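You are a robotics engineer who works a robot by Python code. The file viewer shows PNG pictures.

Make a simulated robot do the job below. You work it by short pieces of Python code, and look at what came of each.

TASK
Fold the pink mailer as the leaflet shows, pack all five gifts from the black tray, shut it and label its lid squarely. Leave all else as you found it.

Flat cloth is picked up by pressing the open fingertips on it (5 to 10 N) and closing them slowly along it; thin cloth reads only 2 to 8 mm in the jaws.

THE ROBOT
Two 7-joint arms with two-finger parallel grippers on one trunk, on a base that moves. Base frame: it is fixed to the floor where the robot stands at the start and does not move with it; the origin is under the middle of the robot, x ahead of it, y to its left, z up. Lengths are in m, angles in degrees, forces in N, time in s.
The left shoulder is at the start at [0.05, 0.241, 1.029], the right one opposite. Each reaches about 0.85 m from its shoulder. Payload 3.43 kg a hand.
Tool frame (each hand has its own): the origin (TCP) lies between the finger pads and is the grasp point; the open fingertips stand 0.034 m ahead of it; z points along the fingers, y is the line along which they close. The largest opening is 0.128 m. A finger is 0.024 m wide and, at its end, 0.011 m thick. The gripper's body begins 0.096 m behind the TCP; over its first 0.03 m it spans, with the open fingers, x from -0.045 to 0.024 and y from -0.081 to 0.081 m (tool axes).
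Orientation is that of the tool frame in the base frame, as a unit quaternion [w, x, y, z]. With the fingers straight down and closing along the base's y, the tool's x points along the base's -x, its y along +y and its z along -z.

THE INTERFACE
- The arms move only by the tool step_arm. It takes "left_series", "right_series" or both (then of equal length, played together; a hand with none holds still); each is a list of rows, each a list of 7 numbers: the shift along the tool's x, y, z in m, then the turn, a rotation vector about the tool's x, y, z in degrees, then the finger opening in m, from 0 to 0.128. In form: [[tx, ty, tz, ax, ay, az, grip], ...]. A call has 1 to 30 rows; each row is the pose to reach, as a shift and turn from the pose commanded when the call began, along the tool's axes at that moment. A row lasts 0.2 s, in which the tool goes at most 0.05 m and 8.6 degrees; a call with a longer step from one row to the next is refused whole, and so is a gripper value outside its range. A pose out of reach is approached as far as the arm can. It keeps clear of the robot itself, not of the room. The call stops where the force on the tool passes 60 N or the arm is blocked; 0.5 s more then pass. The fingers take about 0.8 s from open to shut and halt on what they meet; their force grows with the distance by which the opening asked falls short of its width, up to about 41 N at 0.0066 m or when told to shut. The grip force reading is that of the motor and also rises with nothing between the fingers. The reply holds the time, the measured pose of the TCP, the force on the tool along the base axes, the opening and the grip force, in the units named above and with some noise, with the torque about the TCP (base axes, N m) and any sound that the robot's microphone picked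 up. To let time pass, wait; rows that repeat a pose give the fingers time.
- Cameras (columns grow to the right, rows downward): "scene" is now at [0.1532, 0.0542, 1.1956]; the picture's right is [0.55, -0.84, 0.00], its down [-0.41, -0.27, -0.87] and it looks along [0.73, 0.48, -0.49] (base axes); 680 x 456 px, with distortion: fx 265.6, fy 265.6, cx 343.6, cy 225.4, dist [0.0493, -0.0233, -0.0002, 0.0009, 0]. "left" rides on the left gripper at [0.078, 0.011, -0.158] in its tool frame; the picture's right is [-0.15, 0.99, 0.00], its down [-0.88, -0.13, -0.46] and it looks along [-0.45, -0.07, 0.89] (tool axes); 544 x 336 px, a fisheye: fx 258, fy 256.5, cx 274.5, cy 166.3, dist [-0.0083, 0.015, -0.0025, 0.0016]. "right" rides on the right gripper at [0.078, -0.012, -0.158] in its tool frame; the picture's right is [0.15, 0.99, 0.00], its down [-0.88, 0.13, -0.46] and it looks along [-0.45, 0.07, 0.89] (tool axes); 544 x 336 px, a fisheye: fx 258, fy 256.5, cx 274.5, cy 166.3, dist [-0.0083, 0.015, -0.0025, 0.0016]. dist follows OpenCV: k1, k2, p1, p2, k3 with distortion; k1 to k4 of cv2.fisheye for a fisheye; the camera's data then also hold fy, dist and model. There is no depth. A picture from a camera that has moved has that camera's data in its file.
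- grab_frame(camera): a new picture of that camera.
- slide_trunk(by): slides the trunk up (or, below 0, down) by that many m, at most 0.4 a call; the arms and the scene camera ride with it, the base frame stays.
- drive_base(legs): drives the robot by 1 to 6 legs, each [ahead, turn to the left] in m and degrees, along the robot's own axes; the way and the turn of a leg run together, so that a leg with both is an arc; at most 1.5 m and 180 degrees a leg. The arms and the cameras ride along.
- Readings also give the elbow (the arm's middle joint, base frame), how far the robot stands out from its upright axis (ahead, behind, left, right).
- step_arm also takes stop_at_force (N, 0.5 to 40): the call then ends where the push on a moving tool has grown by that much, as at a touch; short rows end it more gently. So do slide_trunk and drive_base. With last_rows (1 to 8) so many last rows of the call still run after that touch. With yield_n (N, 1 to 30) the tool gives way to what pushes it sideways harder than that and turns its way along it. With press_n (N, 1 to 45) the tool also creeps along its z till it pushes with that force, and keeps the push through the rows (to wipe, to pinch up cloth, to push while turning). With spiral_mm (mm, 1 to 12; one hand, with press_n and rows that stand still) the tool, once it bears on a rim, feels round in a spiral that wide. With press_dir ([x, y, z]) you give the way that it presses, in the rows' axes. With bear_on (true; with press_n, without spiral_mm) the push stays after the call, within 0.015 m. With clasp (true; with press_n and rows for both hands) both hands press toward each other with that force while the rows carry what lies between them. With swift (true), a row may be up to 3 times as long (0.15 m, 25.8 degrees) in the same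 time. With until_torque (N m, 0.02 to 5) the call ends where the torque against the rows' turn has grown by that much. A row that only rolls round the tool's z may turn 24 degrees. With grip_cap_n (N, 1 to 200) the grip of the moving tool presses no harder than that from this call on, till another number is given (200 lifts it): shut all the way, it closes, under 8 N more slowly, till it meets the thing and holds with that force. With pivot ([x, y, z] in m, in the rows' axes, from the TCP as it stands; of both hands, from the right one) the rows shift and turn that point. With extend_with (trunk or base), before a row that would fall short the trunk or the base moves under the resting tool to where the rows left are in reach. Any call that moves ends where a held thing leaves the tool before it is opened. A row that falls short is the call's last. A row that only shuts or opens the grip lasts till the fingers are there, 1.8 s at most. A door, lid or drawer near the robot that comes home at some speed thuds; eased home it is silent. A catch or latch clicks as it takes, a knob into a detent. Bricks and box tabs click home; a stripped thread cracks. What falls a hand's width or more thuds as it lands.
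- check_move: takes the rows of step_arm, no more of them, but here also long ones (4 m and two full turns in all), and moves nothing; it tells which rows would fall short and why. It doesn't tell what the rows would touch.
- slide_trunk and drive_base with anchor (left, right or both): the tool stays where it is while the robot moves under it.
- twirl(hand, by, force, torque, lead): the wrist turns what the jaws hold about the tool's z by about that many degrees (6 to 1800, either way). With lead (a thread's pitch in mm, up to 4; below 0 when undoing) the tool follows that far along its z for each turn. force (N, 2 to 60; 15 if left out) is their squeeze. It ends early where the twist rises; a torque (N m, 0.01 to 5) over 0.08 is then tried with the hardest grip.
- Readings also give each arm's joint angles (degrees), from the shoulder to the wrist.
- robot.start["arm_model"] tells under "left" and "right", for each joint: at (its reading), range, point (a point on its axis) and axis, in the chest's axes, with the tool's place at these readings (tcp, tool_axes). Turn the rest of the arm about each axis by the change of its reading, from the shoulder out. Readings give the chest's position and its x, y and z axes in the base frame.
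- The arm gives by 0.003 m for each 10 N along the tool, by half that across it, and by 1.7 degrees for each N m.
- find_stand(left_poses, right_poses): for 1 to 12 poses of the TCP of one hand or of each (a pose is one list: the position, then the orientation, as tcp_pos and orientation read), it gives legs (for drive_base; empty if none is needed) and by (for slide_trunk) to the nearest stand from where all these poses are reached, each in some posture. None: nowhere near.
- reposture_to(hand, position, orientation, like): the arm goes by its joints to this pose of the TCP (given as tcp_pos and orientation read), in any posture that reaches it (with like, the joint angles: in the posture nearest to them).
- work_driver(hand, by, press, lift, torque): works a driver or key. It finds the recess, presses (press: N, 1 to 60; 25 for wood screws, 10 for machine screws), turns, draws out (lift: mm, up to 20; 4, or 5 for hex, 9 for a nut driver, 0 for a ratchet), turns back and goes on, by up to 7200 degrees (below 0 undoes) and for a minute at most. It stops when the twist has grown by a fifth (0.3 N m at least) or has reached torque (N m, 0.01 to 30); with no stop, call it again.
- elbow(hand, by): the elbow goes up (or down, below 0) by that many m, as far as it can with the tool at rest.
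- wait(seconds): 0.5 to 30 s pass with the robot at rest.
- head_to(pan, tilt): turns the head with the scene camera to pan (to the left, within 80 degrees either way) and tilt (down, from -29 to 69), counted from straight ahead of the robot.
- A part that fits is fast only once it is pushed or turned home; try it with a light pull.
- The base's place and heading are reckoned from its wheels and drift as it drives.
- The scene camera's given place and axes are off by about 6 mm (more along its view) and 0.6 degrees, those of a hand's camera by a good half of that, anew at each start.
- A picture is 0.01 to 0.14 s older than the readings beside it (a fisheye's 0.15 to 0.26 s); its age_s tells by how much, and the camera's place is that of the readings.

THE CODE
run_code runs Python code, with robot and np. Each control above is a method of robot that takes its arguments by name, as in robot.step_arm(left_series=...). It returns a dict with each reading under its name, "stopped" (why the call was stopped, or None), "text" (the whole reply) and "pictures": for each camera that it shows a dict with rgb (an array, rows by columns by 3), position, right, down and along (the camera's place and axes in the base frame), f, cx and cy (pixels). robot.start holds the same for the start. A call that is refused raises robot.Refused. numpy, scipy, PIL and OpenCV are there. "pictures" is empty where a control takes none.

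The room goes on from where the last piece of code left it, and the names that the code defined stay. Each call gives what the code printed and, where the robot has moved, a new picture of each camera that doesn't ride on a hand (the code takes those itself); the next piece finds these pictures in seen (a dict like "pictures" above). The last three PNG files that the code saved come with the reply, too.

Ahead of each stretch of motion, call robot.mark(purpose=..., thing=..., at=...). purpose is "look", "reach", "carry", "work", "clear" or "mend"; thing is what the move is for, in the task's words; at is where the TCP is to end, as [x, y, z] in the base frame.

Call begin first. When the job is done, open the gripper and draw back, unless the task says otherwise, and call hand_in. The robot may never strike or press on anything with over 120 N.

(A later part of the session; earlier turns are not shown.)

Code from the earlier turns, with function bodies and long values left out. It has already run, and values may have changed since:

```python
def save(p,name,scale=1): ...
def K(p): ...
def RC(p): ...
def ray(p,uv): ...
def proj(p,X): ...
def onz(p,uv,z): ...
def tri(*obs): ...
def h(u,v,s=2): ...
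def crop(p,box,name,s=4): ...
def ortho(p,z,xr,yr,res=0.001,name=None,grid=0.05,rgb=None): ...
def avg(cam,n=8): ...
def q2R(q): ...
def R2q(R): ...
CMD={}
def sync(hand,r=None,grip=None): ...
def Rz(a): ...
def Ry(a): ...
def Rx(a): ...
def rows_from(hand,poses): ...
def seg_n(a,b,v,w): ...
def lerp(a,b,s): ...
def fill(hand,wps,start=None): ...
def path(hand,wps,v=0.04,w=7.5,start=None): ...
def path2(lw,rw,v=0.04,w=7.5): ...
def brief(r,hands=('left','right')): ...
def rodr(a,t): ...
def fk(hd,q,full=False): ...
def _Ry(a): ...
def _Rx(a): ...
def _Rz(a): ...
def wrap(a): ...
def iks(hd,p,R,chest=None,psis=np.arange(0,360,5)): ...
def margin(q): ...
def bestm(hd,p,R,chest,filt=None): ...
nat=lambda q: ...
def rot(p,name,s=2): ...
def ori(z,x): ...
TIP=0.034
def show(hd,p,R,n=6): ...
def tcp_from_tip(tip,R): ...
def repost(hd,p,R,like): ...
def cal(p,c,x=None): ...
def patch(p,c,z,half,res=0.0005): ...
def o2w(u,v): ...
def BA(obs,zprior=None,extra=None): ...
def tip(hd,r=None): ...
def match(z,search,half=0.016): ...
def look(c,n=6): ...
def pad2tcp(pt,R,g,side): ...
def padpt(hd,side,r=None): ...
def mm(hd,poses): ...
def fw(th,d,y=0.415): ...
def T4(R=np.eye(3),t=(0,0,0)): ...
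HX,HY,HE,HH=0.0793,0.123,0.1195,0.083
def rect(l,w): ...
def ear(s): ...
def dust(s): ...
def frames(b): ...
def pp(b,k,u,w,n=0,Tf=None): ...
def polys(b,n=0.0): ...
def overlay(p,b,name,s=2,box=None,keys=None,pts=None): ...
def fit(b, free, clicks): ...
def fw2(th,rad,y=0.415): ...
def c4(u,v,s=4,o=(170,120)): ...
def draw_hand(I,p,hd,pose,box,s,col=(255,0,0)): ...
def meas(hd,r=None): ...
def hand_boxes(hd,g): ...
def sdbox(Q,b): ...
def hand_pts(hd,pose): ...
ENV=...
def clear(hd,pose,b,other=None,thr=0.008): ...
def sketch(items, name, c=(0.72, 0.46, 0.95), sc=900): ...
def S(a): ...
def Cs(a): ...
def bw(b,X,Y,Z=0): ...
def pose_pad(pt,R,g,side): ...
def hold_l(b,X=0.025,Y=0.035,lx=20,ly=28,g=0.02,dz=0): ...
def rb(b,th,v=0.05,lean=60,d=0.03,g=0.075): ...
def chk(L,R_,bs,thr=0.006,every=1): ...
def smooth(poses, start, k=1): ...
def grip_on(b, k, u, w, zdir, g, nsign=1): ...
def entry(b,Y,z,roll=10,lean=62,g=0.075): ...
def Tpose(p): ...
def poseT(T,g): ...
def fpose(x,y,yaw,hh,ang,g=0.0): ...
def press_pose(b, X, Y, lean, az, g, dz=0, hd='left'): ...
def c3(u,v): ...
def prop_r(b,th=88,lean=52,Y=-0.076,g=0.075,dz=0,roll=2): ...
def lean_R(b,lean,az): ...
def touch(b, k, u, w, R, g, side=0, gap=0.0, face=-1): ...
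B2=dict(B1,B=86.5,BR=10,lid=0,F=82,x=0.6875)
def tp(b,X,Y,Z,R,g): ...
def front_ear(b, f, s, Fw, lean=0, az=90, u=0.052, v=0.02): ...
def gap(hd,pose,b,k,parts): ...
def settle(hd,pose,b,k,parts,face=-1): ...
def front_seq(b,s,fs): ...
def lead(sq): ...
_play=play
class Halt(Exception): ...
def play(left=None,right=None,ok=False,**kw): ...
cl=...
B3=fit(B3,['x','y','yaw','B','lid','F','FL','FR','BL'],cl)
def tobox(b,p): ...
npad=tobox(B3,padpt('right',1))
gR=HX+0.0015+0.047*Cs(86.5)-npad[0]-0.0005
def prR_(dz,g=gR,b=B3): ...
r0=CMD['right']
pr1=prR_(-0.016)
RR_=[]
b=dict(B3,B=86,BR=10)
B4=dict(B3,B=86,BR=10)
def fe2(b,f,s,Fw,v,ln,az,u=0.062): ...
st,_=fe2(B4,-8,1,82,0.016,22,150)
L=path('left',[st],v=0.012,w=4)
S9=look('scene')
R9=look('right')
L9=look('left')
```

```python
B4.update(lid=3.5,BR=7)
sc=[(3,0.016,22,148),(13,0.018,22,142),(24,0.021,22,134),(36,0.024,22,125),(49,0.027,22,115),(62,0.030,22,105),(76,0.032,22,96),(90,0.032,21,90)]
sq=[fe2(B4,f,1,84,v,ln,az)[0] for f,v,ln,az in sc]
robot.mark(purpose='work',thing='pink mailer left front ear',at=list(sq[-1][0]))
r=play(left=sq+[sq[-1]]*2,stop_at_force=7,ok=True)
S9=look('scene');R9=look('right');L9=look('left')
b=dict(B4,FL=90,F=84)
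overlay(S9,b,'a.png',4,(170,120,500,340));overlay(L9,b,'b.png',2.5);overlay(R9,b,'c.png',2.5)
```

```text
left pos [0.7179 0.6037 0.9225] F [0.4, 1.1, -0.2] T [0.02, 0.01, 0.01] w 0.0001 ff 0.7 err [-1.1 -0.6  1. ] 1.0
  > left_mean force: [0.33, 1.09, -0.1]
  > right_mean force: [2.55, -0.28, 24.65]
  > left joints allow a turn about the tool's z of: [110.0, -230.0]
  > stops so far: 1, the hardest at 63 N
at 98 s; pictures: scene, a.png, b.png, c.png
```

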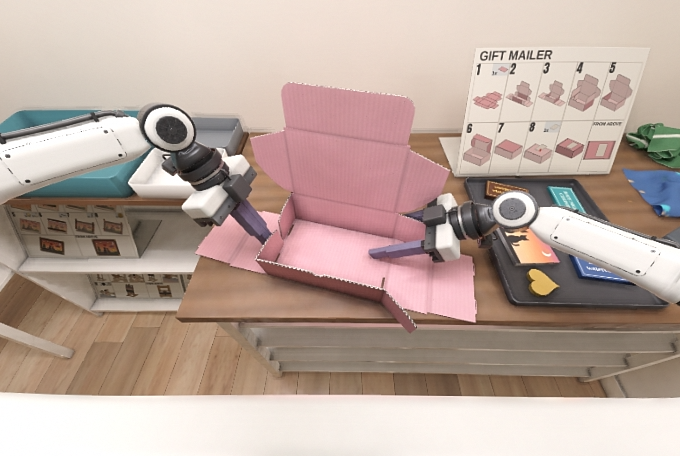

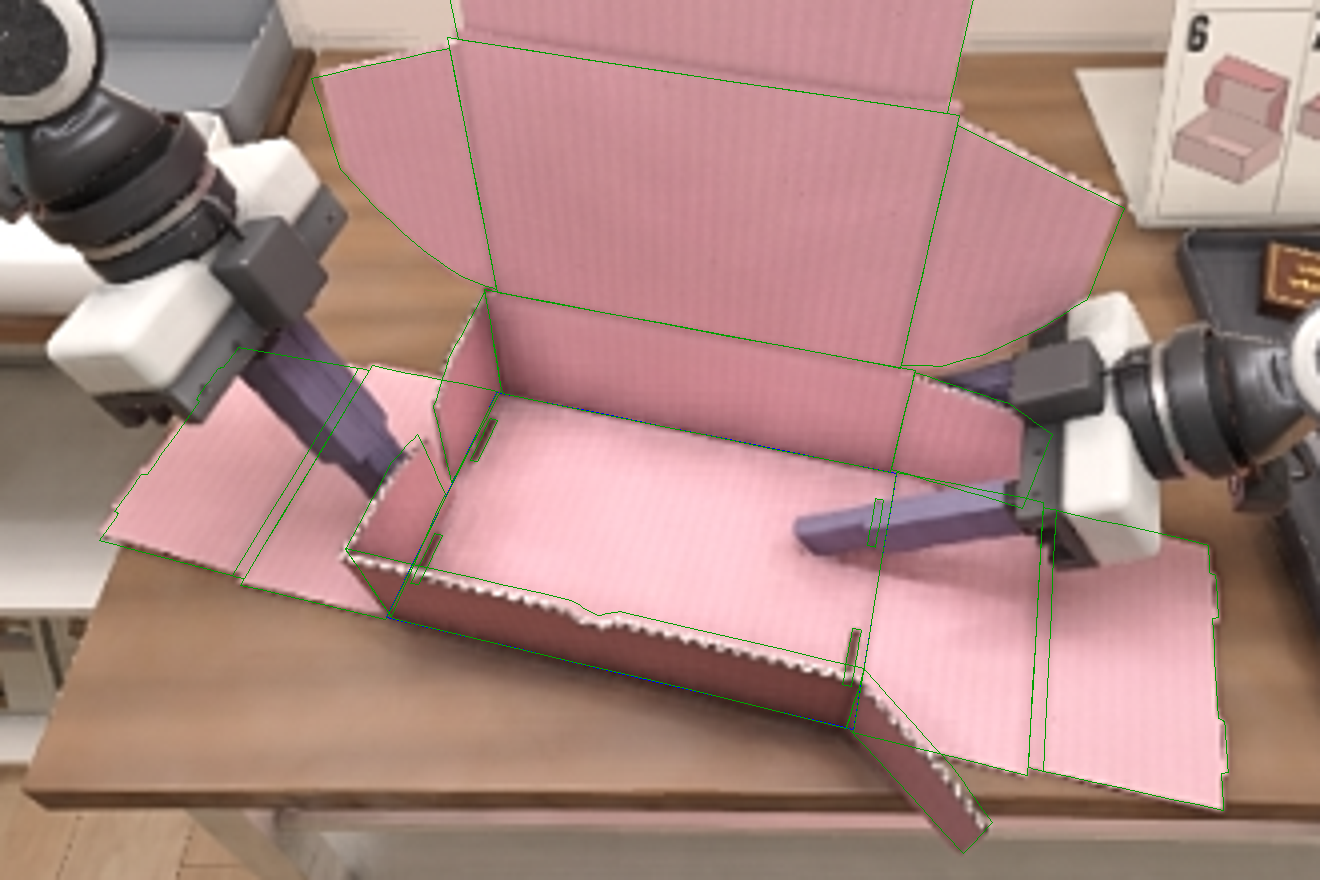

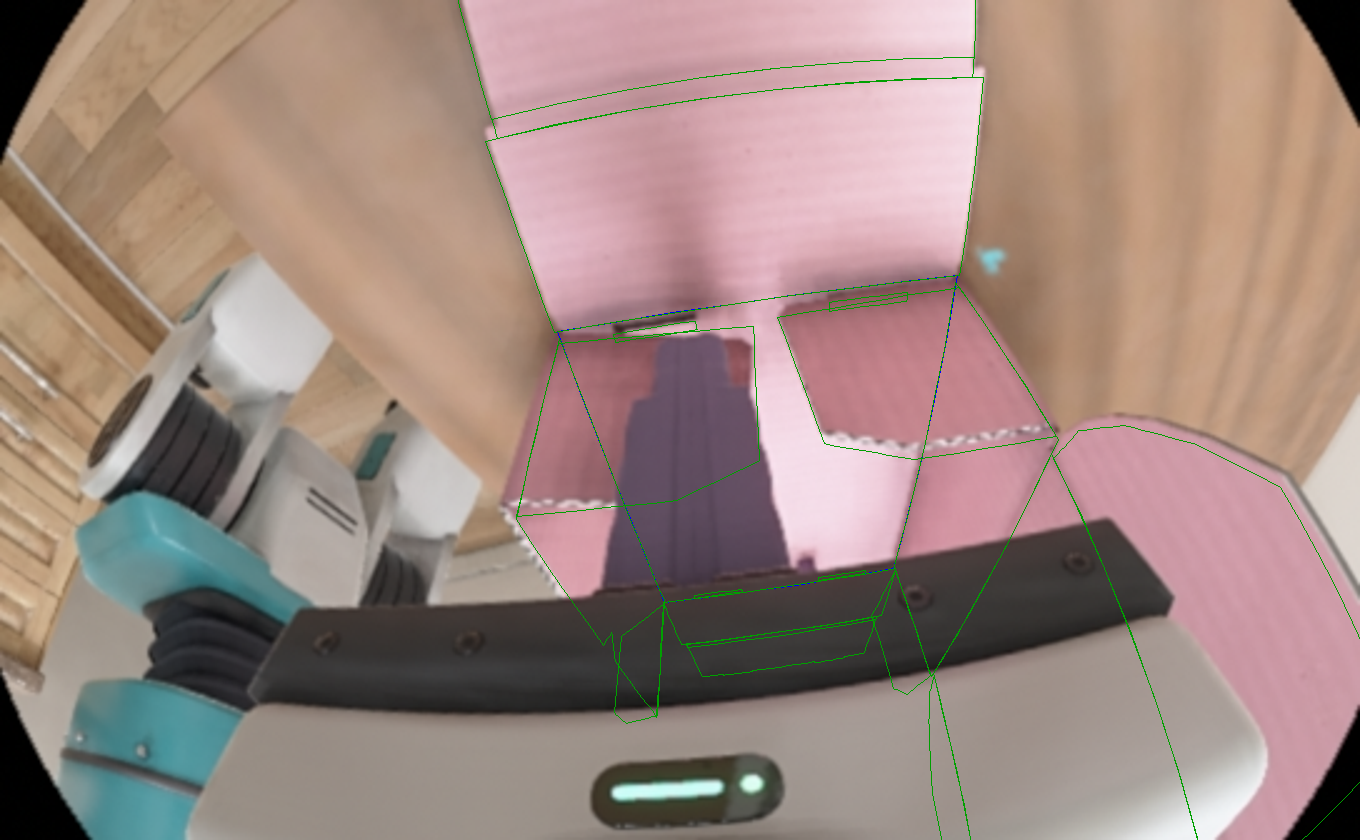

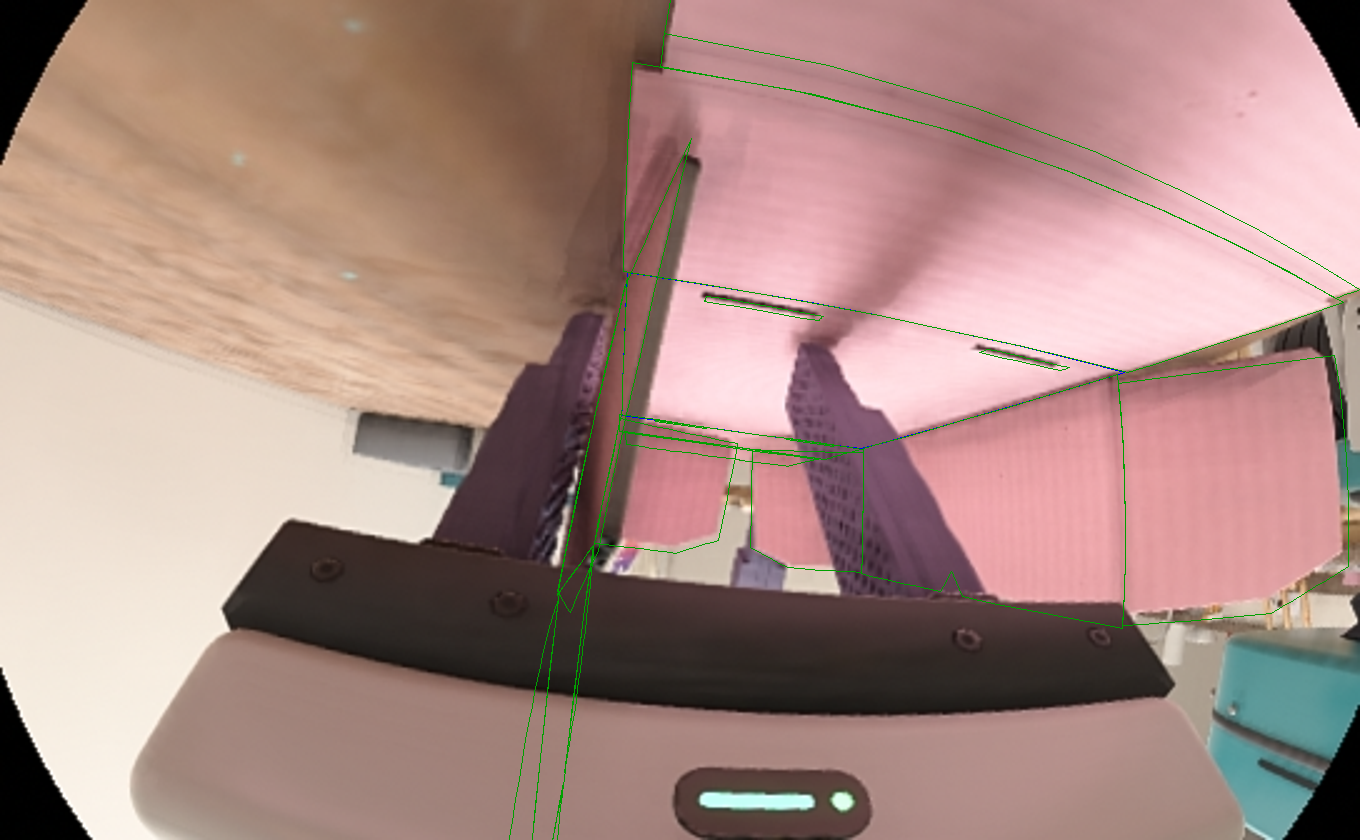

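```python
def fe3(b,f,s,Fw,v,ln,u=0.056):
    k='FL' if s>0 else 'FR'; bb=dict(b,F=Fw); bb[k]=f
    return touch(bb,k,u,s*v,lean_R(b,ln,90*s),0.0,side=0),bb
sc=[(103,81,0.030,20),(118,80,0.028,19),(133,79,0.026,18),(147,78,0.024,17),(159,77,0.022,16),(167,77,0.021,15),(171,77,0.02,15)]
sq=[fe3(B4,f,1,Fw,v,ln) for f,Fw,v,ln in sc]
for p,bb in sq: print(clear('left',p,bb,CMD['right'],0.008))
sq=[p for p,_ in sq]
robot.mark(purpose='work',thing='pink mailer left front ear',at=list(sq[-1][0]))
r=play(left=sq+[sq[-1]],stop_at_force=7)
Lx=look('left',3)
bk=sq[-3::-1]+[fe3(B4,88,1,81,0.03,22)[0],fe3(B4,70,1,82,0.03,25)[0]]
r=play(left=bk+[bk[-1]])
S9=look('scene');R9=look('right');L9=look('left')
b=dict(B4,FL=87,F=82)
overlay(S9,b,'a.png',4,(170,120,500,340));overlay(L9,b,'b.png',2.5);overlay(Lx,dict(B4,FL=170,F=77),'c.png',2.5)
```

```text
{'f+1/FL': 2.7, 'f-1/FL': 0.2}
{'f+1/FL': 5.3, 'f-1/FL': 0.4}
{'f+1/FL': 7.5, 'f-1/FL': 0.1}
{'f-1/FL': 0.4, 'f-2/FL': 6.8}
{'f-1/FL': 0.5, 'f-2/FL': 5.8}
{'f-1/FL': 0.2, 'f-2/FL': 4.5}
{'f-1/FL': 0.5, 'f-2/FL': 4.0}
  left pos [0.6665 0.5431 0.9101] F [1.7, 0.3, 0.0] T [-0.01, -0.05, 0.02] w 0.0001 ff 0.7 err [-1.1 -2.8  1.4] 1.2
  > left joints allow a turn about the tool's z of: [130.0, -210.0]
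  > stops so far: 1, the hardest at 63 N
  left pos [0.7142 0.6277 0.9184] F [-0.4, 0.4, 0.1] T [0.02, 0.02, 0.0] w 0.0001 ff 0.3 err [-0.6 -1.7 -0.2] 1.2
  > left joints allow a turn about the tool's z of: [100.0, -240.0]
  > stops so far: 1, the hardest at 63 N
at 103 s; pictures: scene, a.png, b.png, c.png
```

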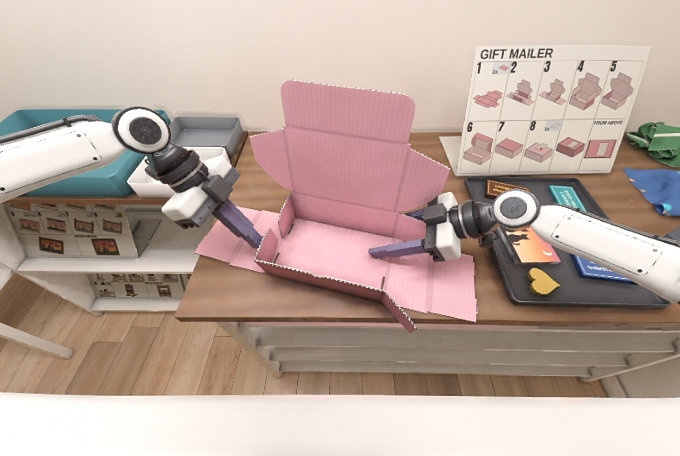

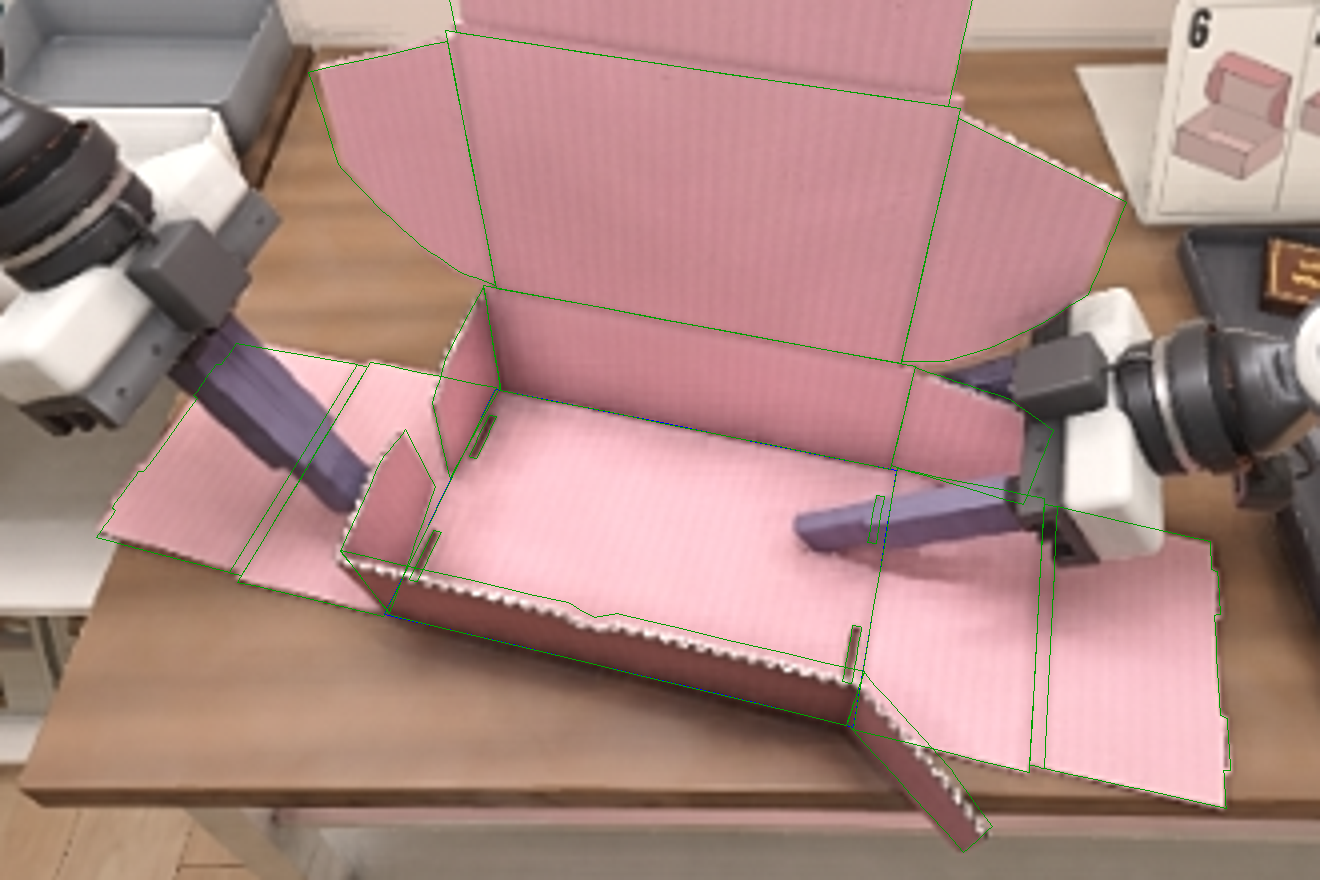

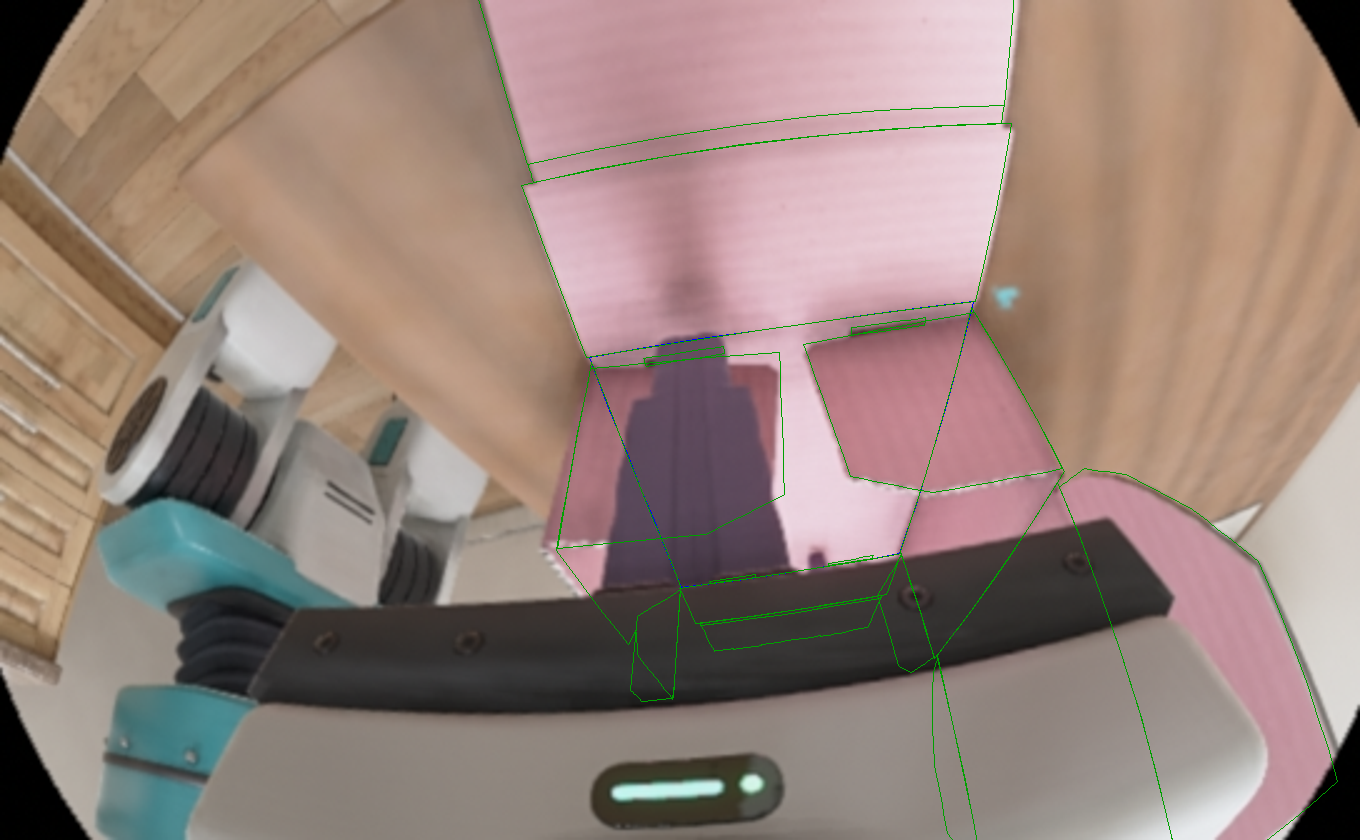

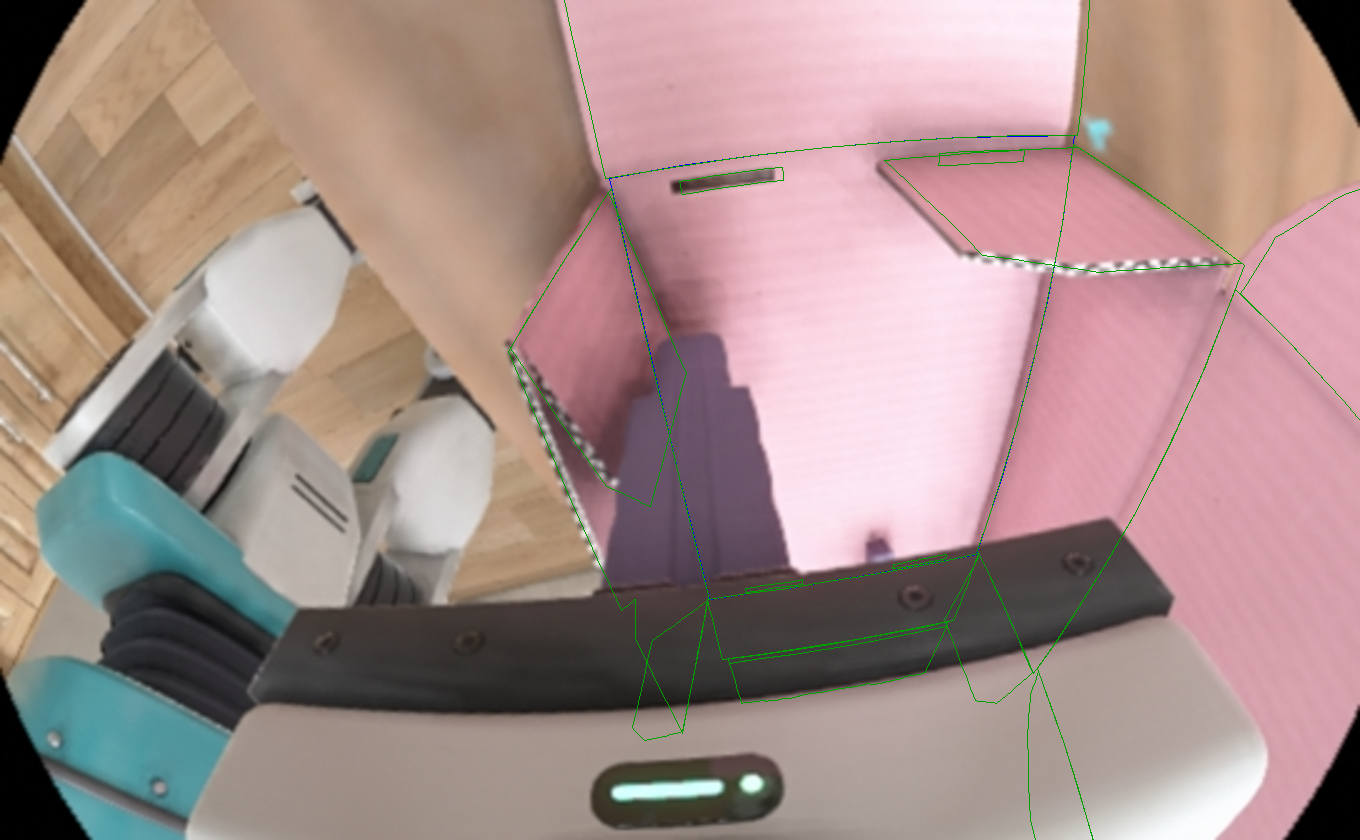

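```python
B5=dict(B4,F=79.5,FL=87,BL=89)
def sideR(b,s,lam):
    return Rz(b['yaw'])@ori([0,-s*S(lam),-Cs(lam)],[-1,0,0])
def side_cfg(b,s,al,be,f=0.5):
    k='L' if s>0 else 'R'; bb=dict(b); bb[k]=al; bb[k+'s']=be*f; bb[k+'i']=be*(1-f); return bb
def side_push(b,s,al,be,X,lam,sc=None,d=None,g=0.0,gapo=None):
    # inner finger pushes the inner wall: by its back at the free edge (d from the tip) or by its tip at sc
    k='Li' if s>0 else 'Ri'; bb=side_cfg(b,s,al,be); R=sideR(b,s,lam); T=frames(bb)[k]; n=T[:3,2]; w=-s*X
    if d is not None:
        E=pp(bb,k,0.0825,w,-0.0015); c=E+d*R[:,2]      # back edge of the inner finger's tip
        return (c-R@np.array([0,-s*(g/2+0.011),TIP]),R,g),bb
    c=pp(bb,k,sc,w,-0.0015); inward=-s*R[:,1]
    pad=c-inward*0.011 if inward@n>0 else c               # whichever tip edge leads
    if gapo is not None:
        Yo=HY+0.0015+gapo; g=(Yo-s*tobox(b,pad)[1])/Cs(lam)
    return (pad-R@np.array([0,-s*g/2,TIP]),R,g),bb
stA=[side_push(B5,1,0,0,-0.062,30,d=0.008)]
for al,be,X,lam,d in [(3,2,-0.062,30,0.008),(8,5,-0.062,30,0.009),(15,9,-0.061,30,0.010),(23,13,-0.059,30,0.011),(32,17,-0.056,30,0.012),(41,20,-0.053,30,0.013)]:
    stA.append(side_push(B5,1,al,be,X,lam,d=d))
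for al,be,X,lam,sc in [(51,23,-0.049,31,0.069),(61,26,-0.045,32,0.068),(71,28,-0.041,33,0.067),(80,31,-0.037,34,0.066),(88,35,-0.034,35,0.065)]:
    stA.append(side_push(B5,1,al,be,X,lam,sc=sc))
for p,bb in stA: print(bb['L'],np.round(p[0],3),mm('left',[p]),clear('left',p,bb,CMD['right'],0.008))
l0=CMD['left']; s0=stA[0][0]; out=Rz(B5['yaw'])@np.array([0,1.,0])
pre=(s0[0]+out*0.008,s0[1],0.0)
L=path('left',[(pre[0]+out*0.004+[0,0,0.04],pre[1],0.0)],v=0.022,w=8)
L+=path('left',[pre],v=0.014,start=L[-1]); L=smooth(L,l0)
chk(L,None,B5,0.008)
```

```text
0 [0.726 0.782 0.867] [39] {'f-1/Li': -1.6, 'f-1/table': 5.3}
3 [0.726 0.782 0.879] [39] {'f-1/Li': -1.5, 'f-1/table': 7.2}
8 [0.725 0.779 0.898] [38] {'f-1/Li': -1.2}
15 [0.724 0.771 0.923] [38] {'f-1/Li': -0.9}
23 [0.723 0.758 0.949] [38] {'f-1/Li': -0.5}
32 [0.721 0.738 0.975] [37] {'f-1/Li': -0.2}
41 [0.719 0.715 0.996] [36] {'f-1/Li': -0.2}
51 [0.717 0.689 1.012] [36] {'f-1/Li': 0.3}
61 [0.714 0.661 1.022] [37] {'f-1/Li': 0.0}
71 [0.711 0.632 1.026] [39] {'f-1/Li': 0.3}
80 [0.708 0.606 1.024] [40] {'f+1/Li': 6.4, 'f-1/Li': 0.9}
88 [0.706 0.581 1.018] [41] {'f+1/Li': 4.2, 'f-1/Li': 0.3}
13 L {'f-1/Li': 5.0} R {}
14 L {'f-1/Li': 5.3} R {}
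15 rows; every row is in reach
at 103 s; pictures: scene
```

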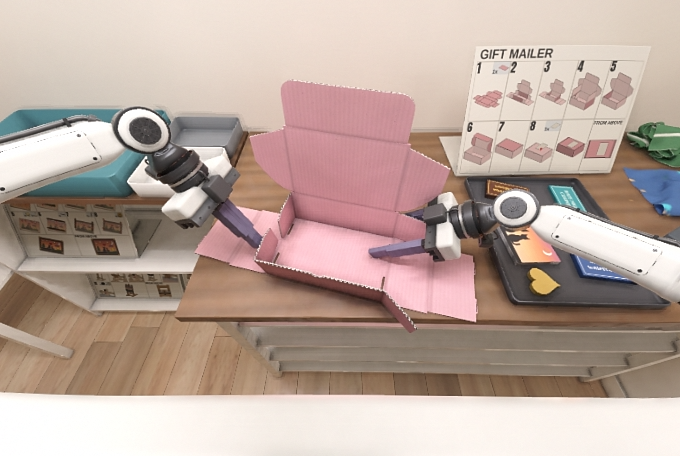

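```python
robot.mark(purpose='reach',thing='pink mailer left side wall',at=list(pre[0]))
r=play(left=L+[L[-1]]*2)
S9=look('scene');L9=look('left')
overlay(S9,B5,'a.png',4,(170,120,500,340));overlay(L9,B5,'b.png',2.5)
print(clear('left',meas('left'),B5,None,0.02))
```

```text
left pos [0.7288 0.7879 0.8668] F [-1.0, -0.8, 0.8] T [0.01, 0.02, -0.01] w 0.0001 ff 0.4 err [ 1.1 -1.7 -0.2] 1.1
  > left_mean force: [0.15, 0.19, -0.22]
  > right_mean force: [2.35, -0.47, 24.68]
  > left joints allow a turn about the tool's z of: [160.0, -190.0]
  > stops so far: 1, the hardest at 63 N
{'f+1/Li': 14.8, 'f-1/Li': 3.7, 'f-1/table': 11.0}
at 107 s; pictures: scene, a.png, b.png
```

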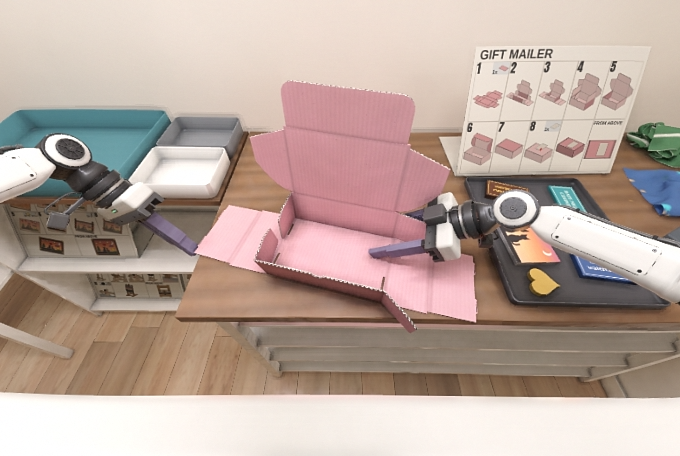

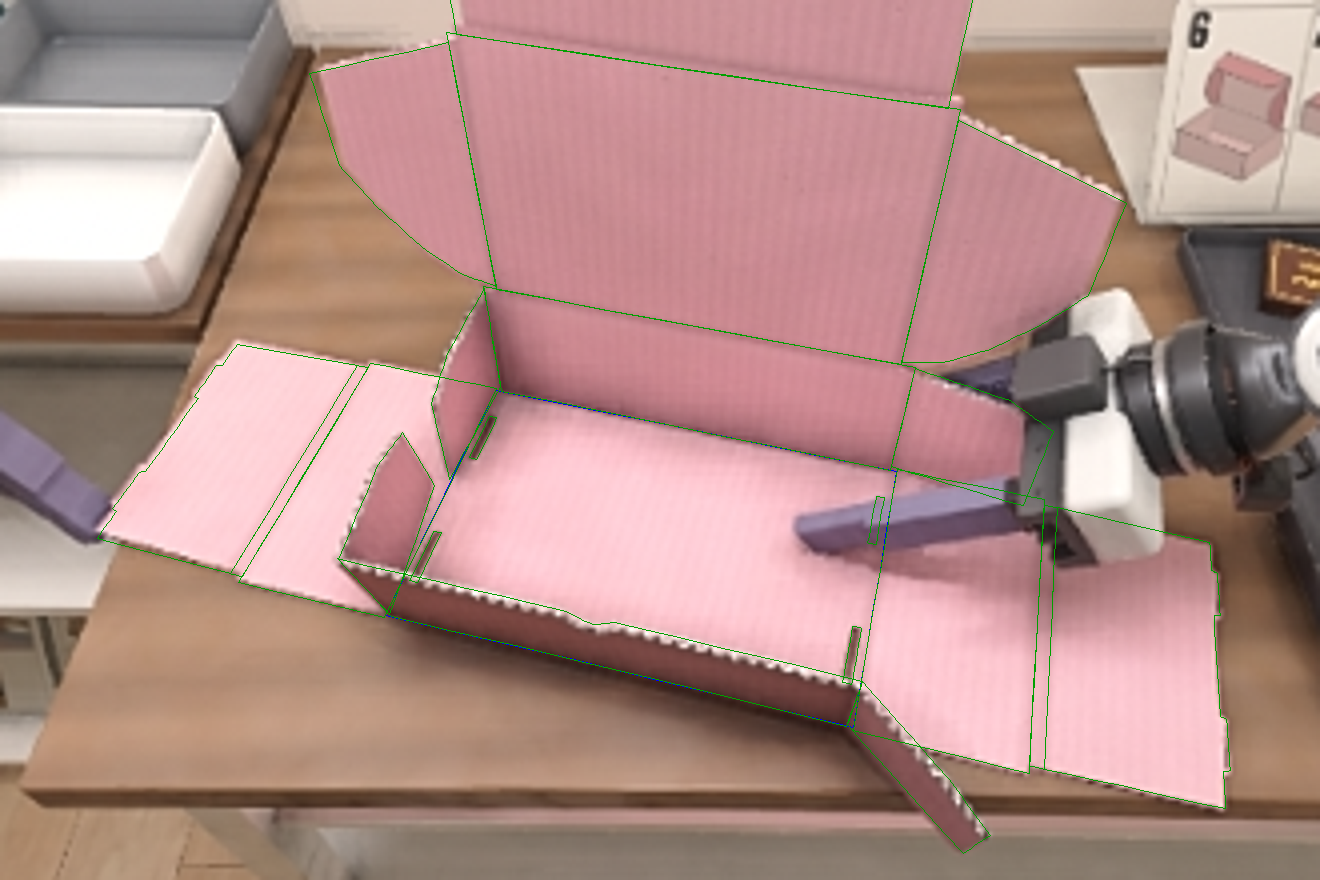

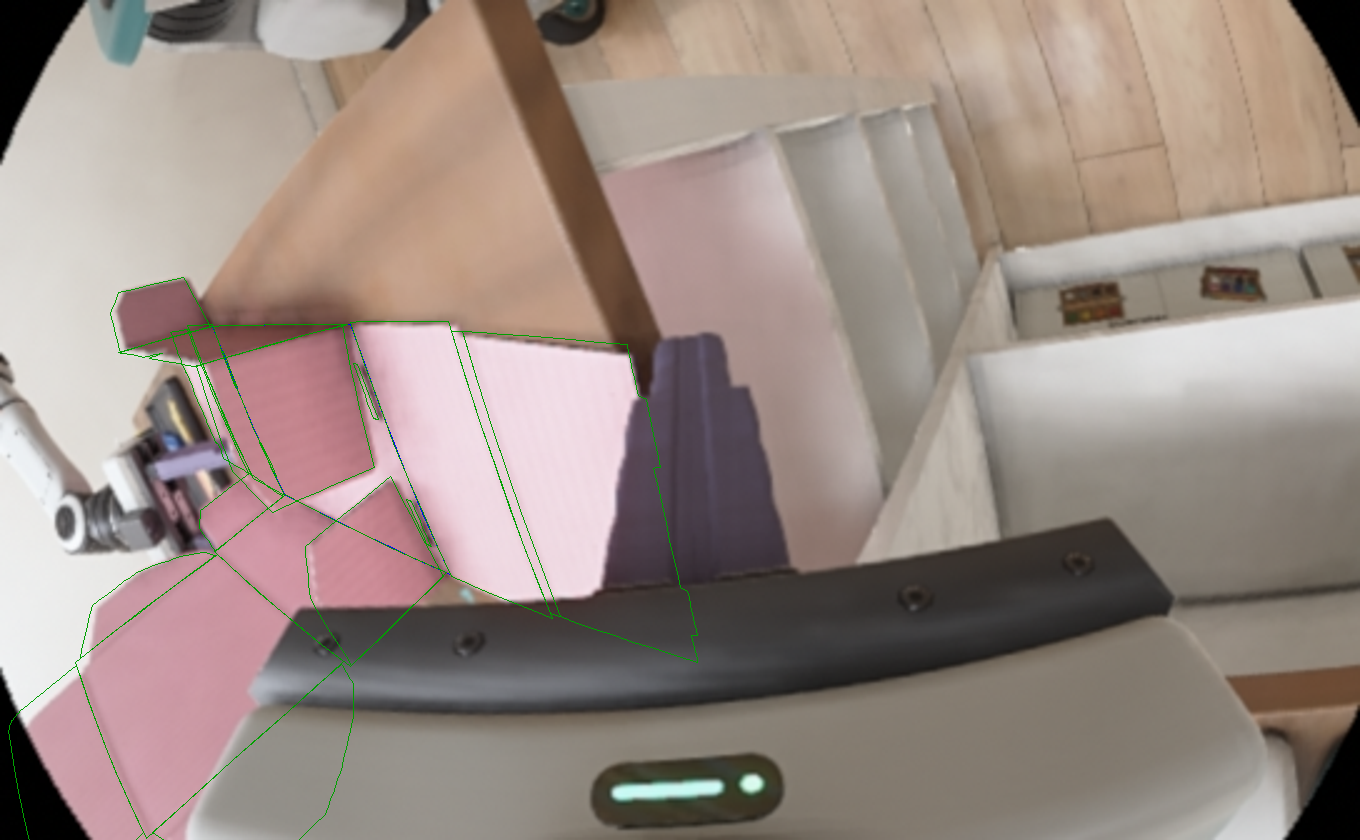

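```python
sync('left')
sq=[p for p,_ in stA]
robot.mark(purpose='work',thing='pink mailer left side wall',at=list(sq[7][0]))
r=play(left=sq[:8]+[sq[7]])
brief(r,('right',))
S9=look('scene');L9=look('left');R9=look('right')
b=stA[7][1]
overlay(S9,b,'a.png',4,(170,120,500,340));overlay(L9,b,'b.png',2.5)
```

```text
left pos [0.7143 0.688  1.0113] F [-0.5, 0.7, -0.9] T [0.02, 0.01, -0.03] w 0.0001 ff 0.1 err [-2.2 -1.2 -0.3] 0.3
  > left joints allow a turn about the tool's z of: [190.0, -160.0]
  > stops so far: 1, the hardest at 63 N
  right pos [0.737  0.3427 0.8821] F [1.9, -0.2, 25.2] T [0.68, 0.73, 0.04] w 0.0613 ff 1.1 err [ 2.1  2.  15.3] 2.1
  > left joints allow a turn about the tool's z of: [190.0, -160.0]
  > stops so far: 1, the hardest at 63 N
at 109 s; pictures: scene, a.png, b.png
```

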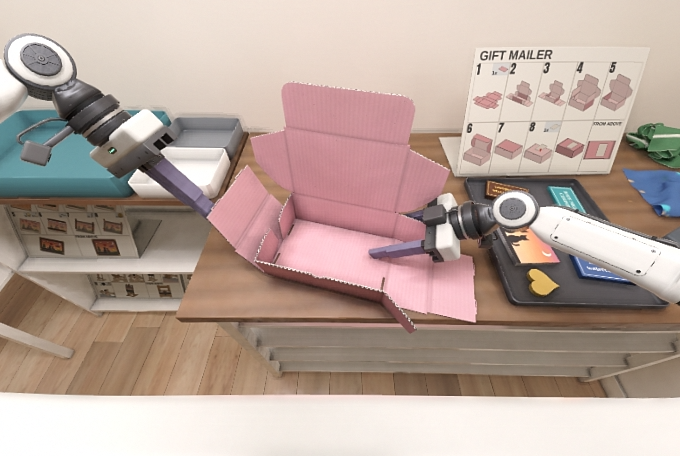

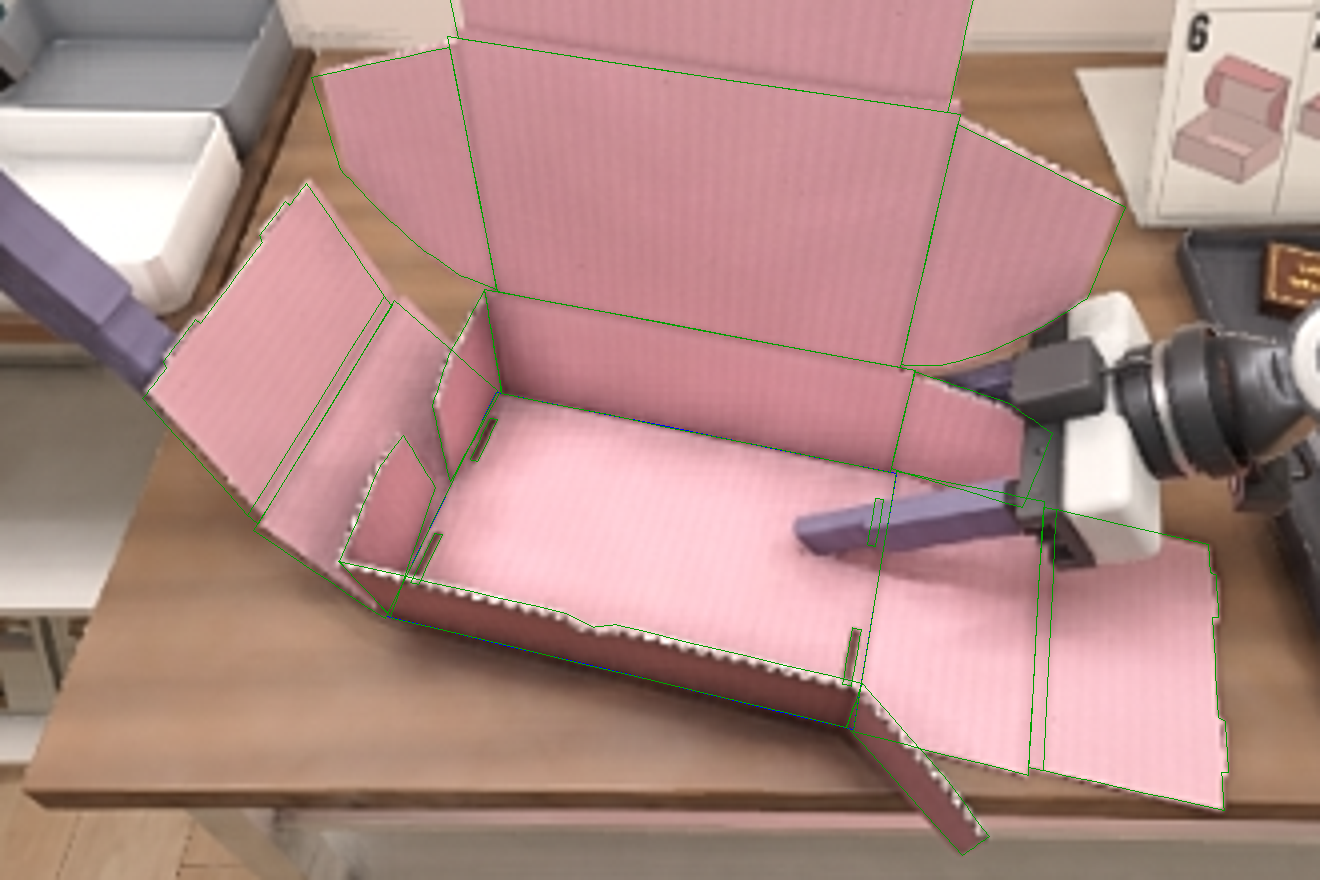

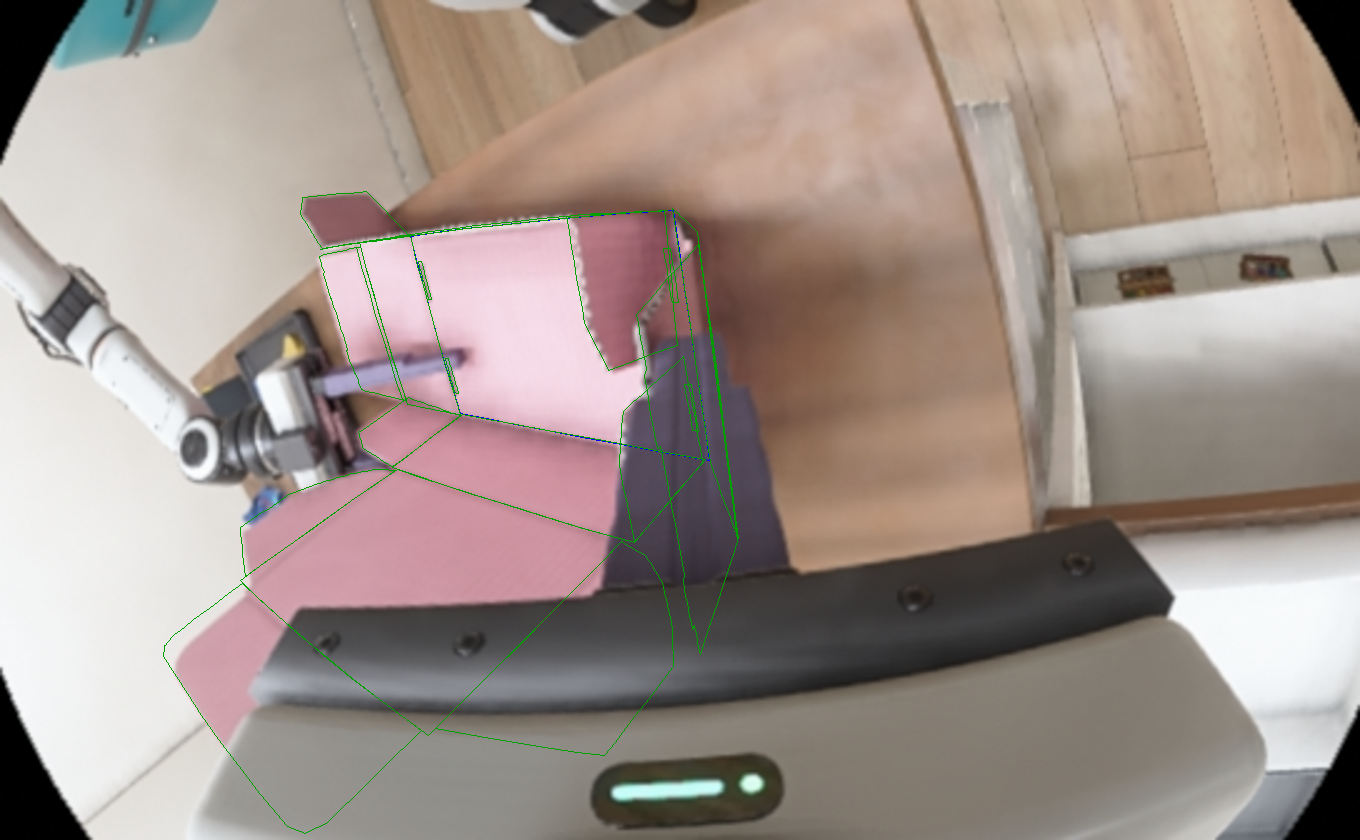

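```python
stB=[side_push(B5,1,al,be,X,lam,sc=sc,g=g) for al,be,X,lam,sc,g in [(58,25,-0.046,32,0.068,0.02),(66,27,-0.043,33,0.067,0.045),(74,29,-0.040,34,0.067,0.07),(81,32,-0.037,35,0.066,0.088),(87,36,-0.034,35,0.065,0.095),(90,46,-0.032,35,0.064,0.095),(91,57,-0.03,35,0.063,0.095),(91,68,-0.03,35,0.061,0.095)]]
for p,bb in stB: print(bb['L'],np.round(p[0],3),mm('left',[p]),clear('left',p,bb,CMD['right'],0.015))
sq=[p for p,_ in stB]
robot.mark(purpose='work',thing='pink mailer left side wall',at=list(sq[-1][0]))
r=play(left=sq+[sq[-1]]*2)
S9=look('scene');L9=look('left');R9=look('right')
b=stB[-1][1]
overlay(S9,b,'a.png',4,(170,120,500,340));overlay(L9,b,'b.png',2.5);overlay(R9,b,'c.png',5,(200,120,450,290))
```

```text
58 [0.717 0.678 1.014] [37] {'f-1/Li': 0.0}
66 [0.717 0.665 1.011] [38] {'f-1/Li': 0.3}
74 [0.717 0.652 1.006] [38] {'f-1/Li': 0.3}
81 [0.716 0.637 0.998] [38] {'f-1/Li': 0.8}
87 [0.715 0.621 0.991] [40] {'f-1/Li': 0.3}
90 [0.713 0.604 0.981] [42] {'f-1/Li': 0.0}
91 [0.711 0.586 0.976] [44] {'f-1/Li': 0.1}
91 [0.71  0.581 0.964] [45] {'f+1/FL': 14.3, 'f-1/Li': 0.3}
  left pos [0.7091 0.5806 0.9635] F [-0.3, 0.5, 1.8] T [-0.12, 0.02, -0.02] w 0.0948 ff 0.5 err [-0.7 -0.8 -0.6] 0.3
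  > left_mean force: [0.63, 0.24, 1.65]
  > right_mean force: [2.91, -0.31, 24.53]
  > left joints allow a turn about the tool's z of: [200.0, -170.0]
  > stops so far: 1, the hardest at 63 N
at 111 s; pictures: scene, a.png, b.png, c.png
```

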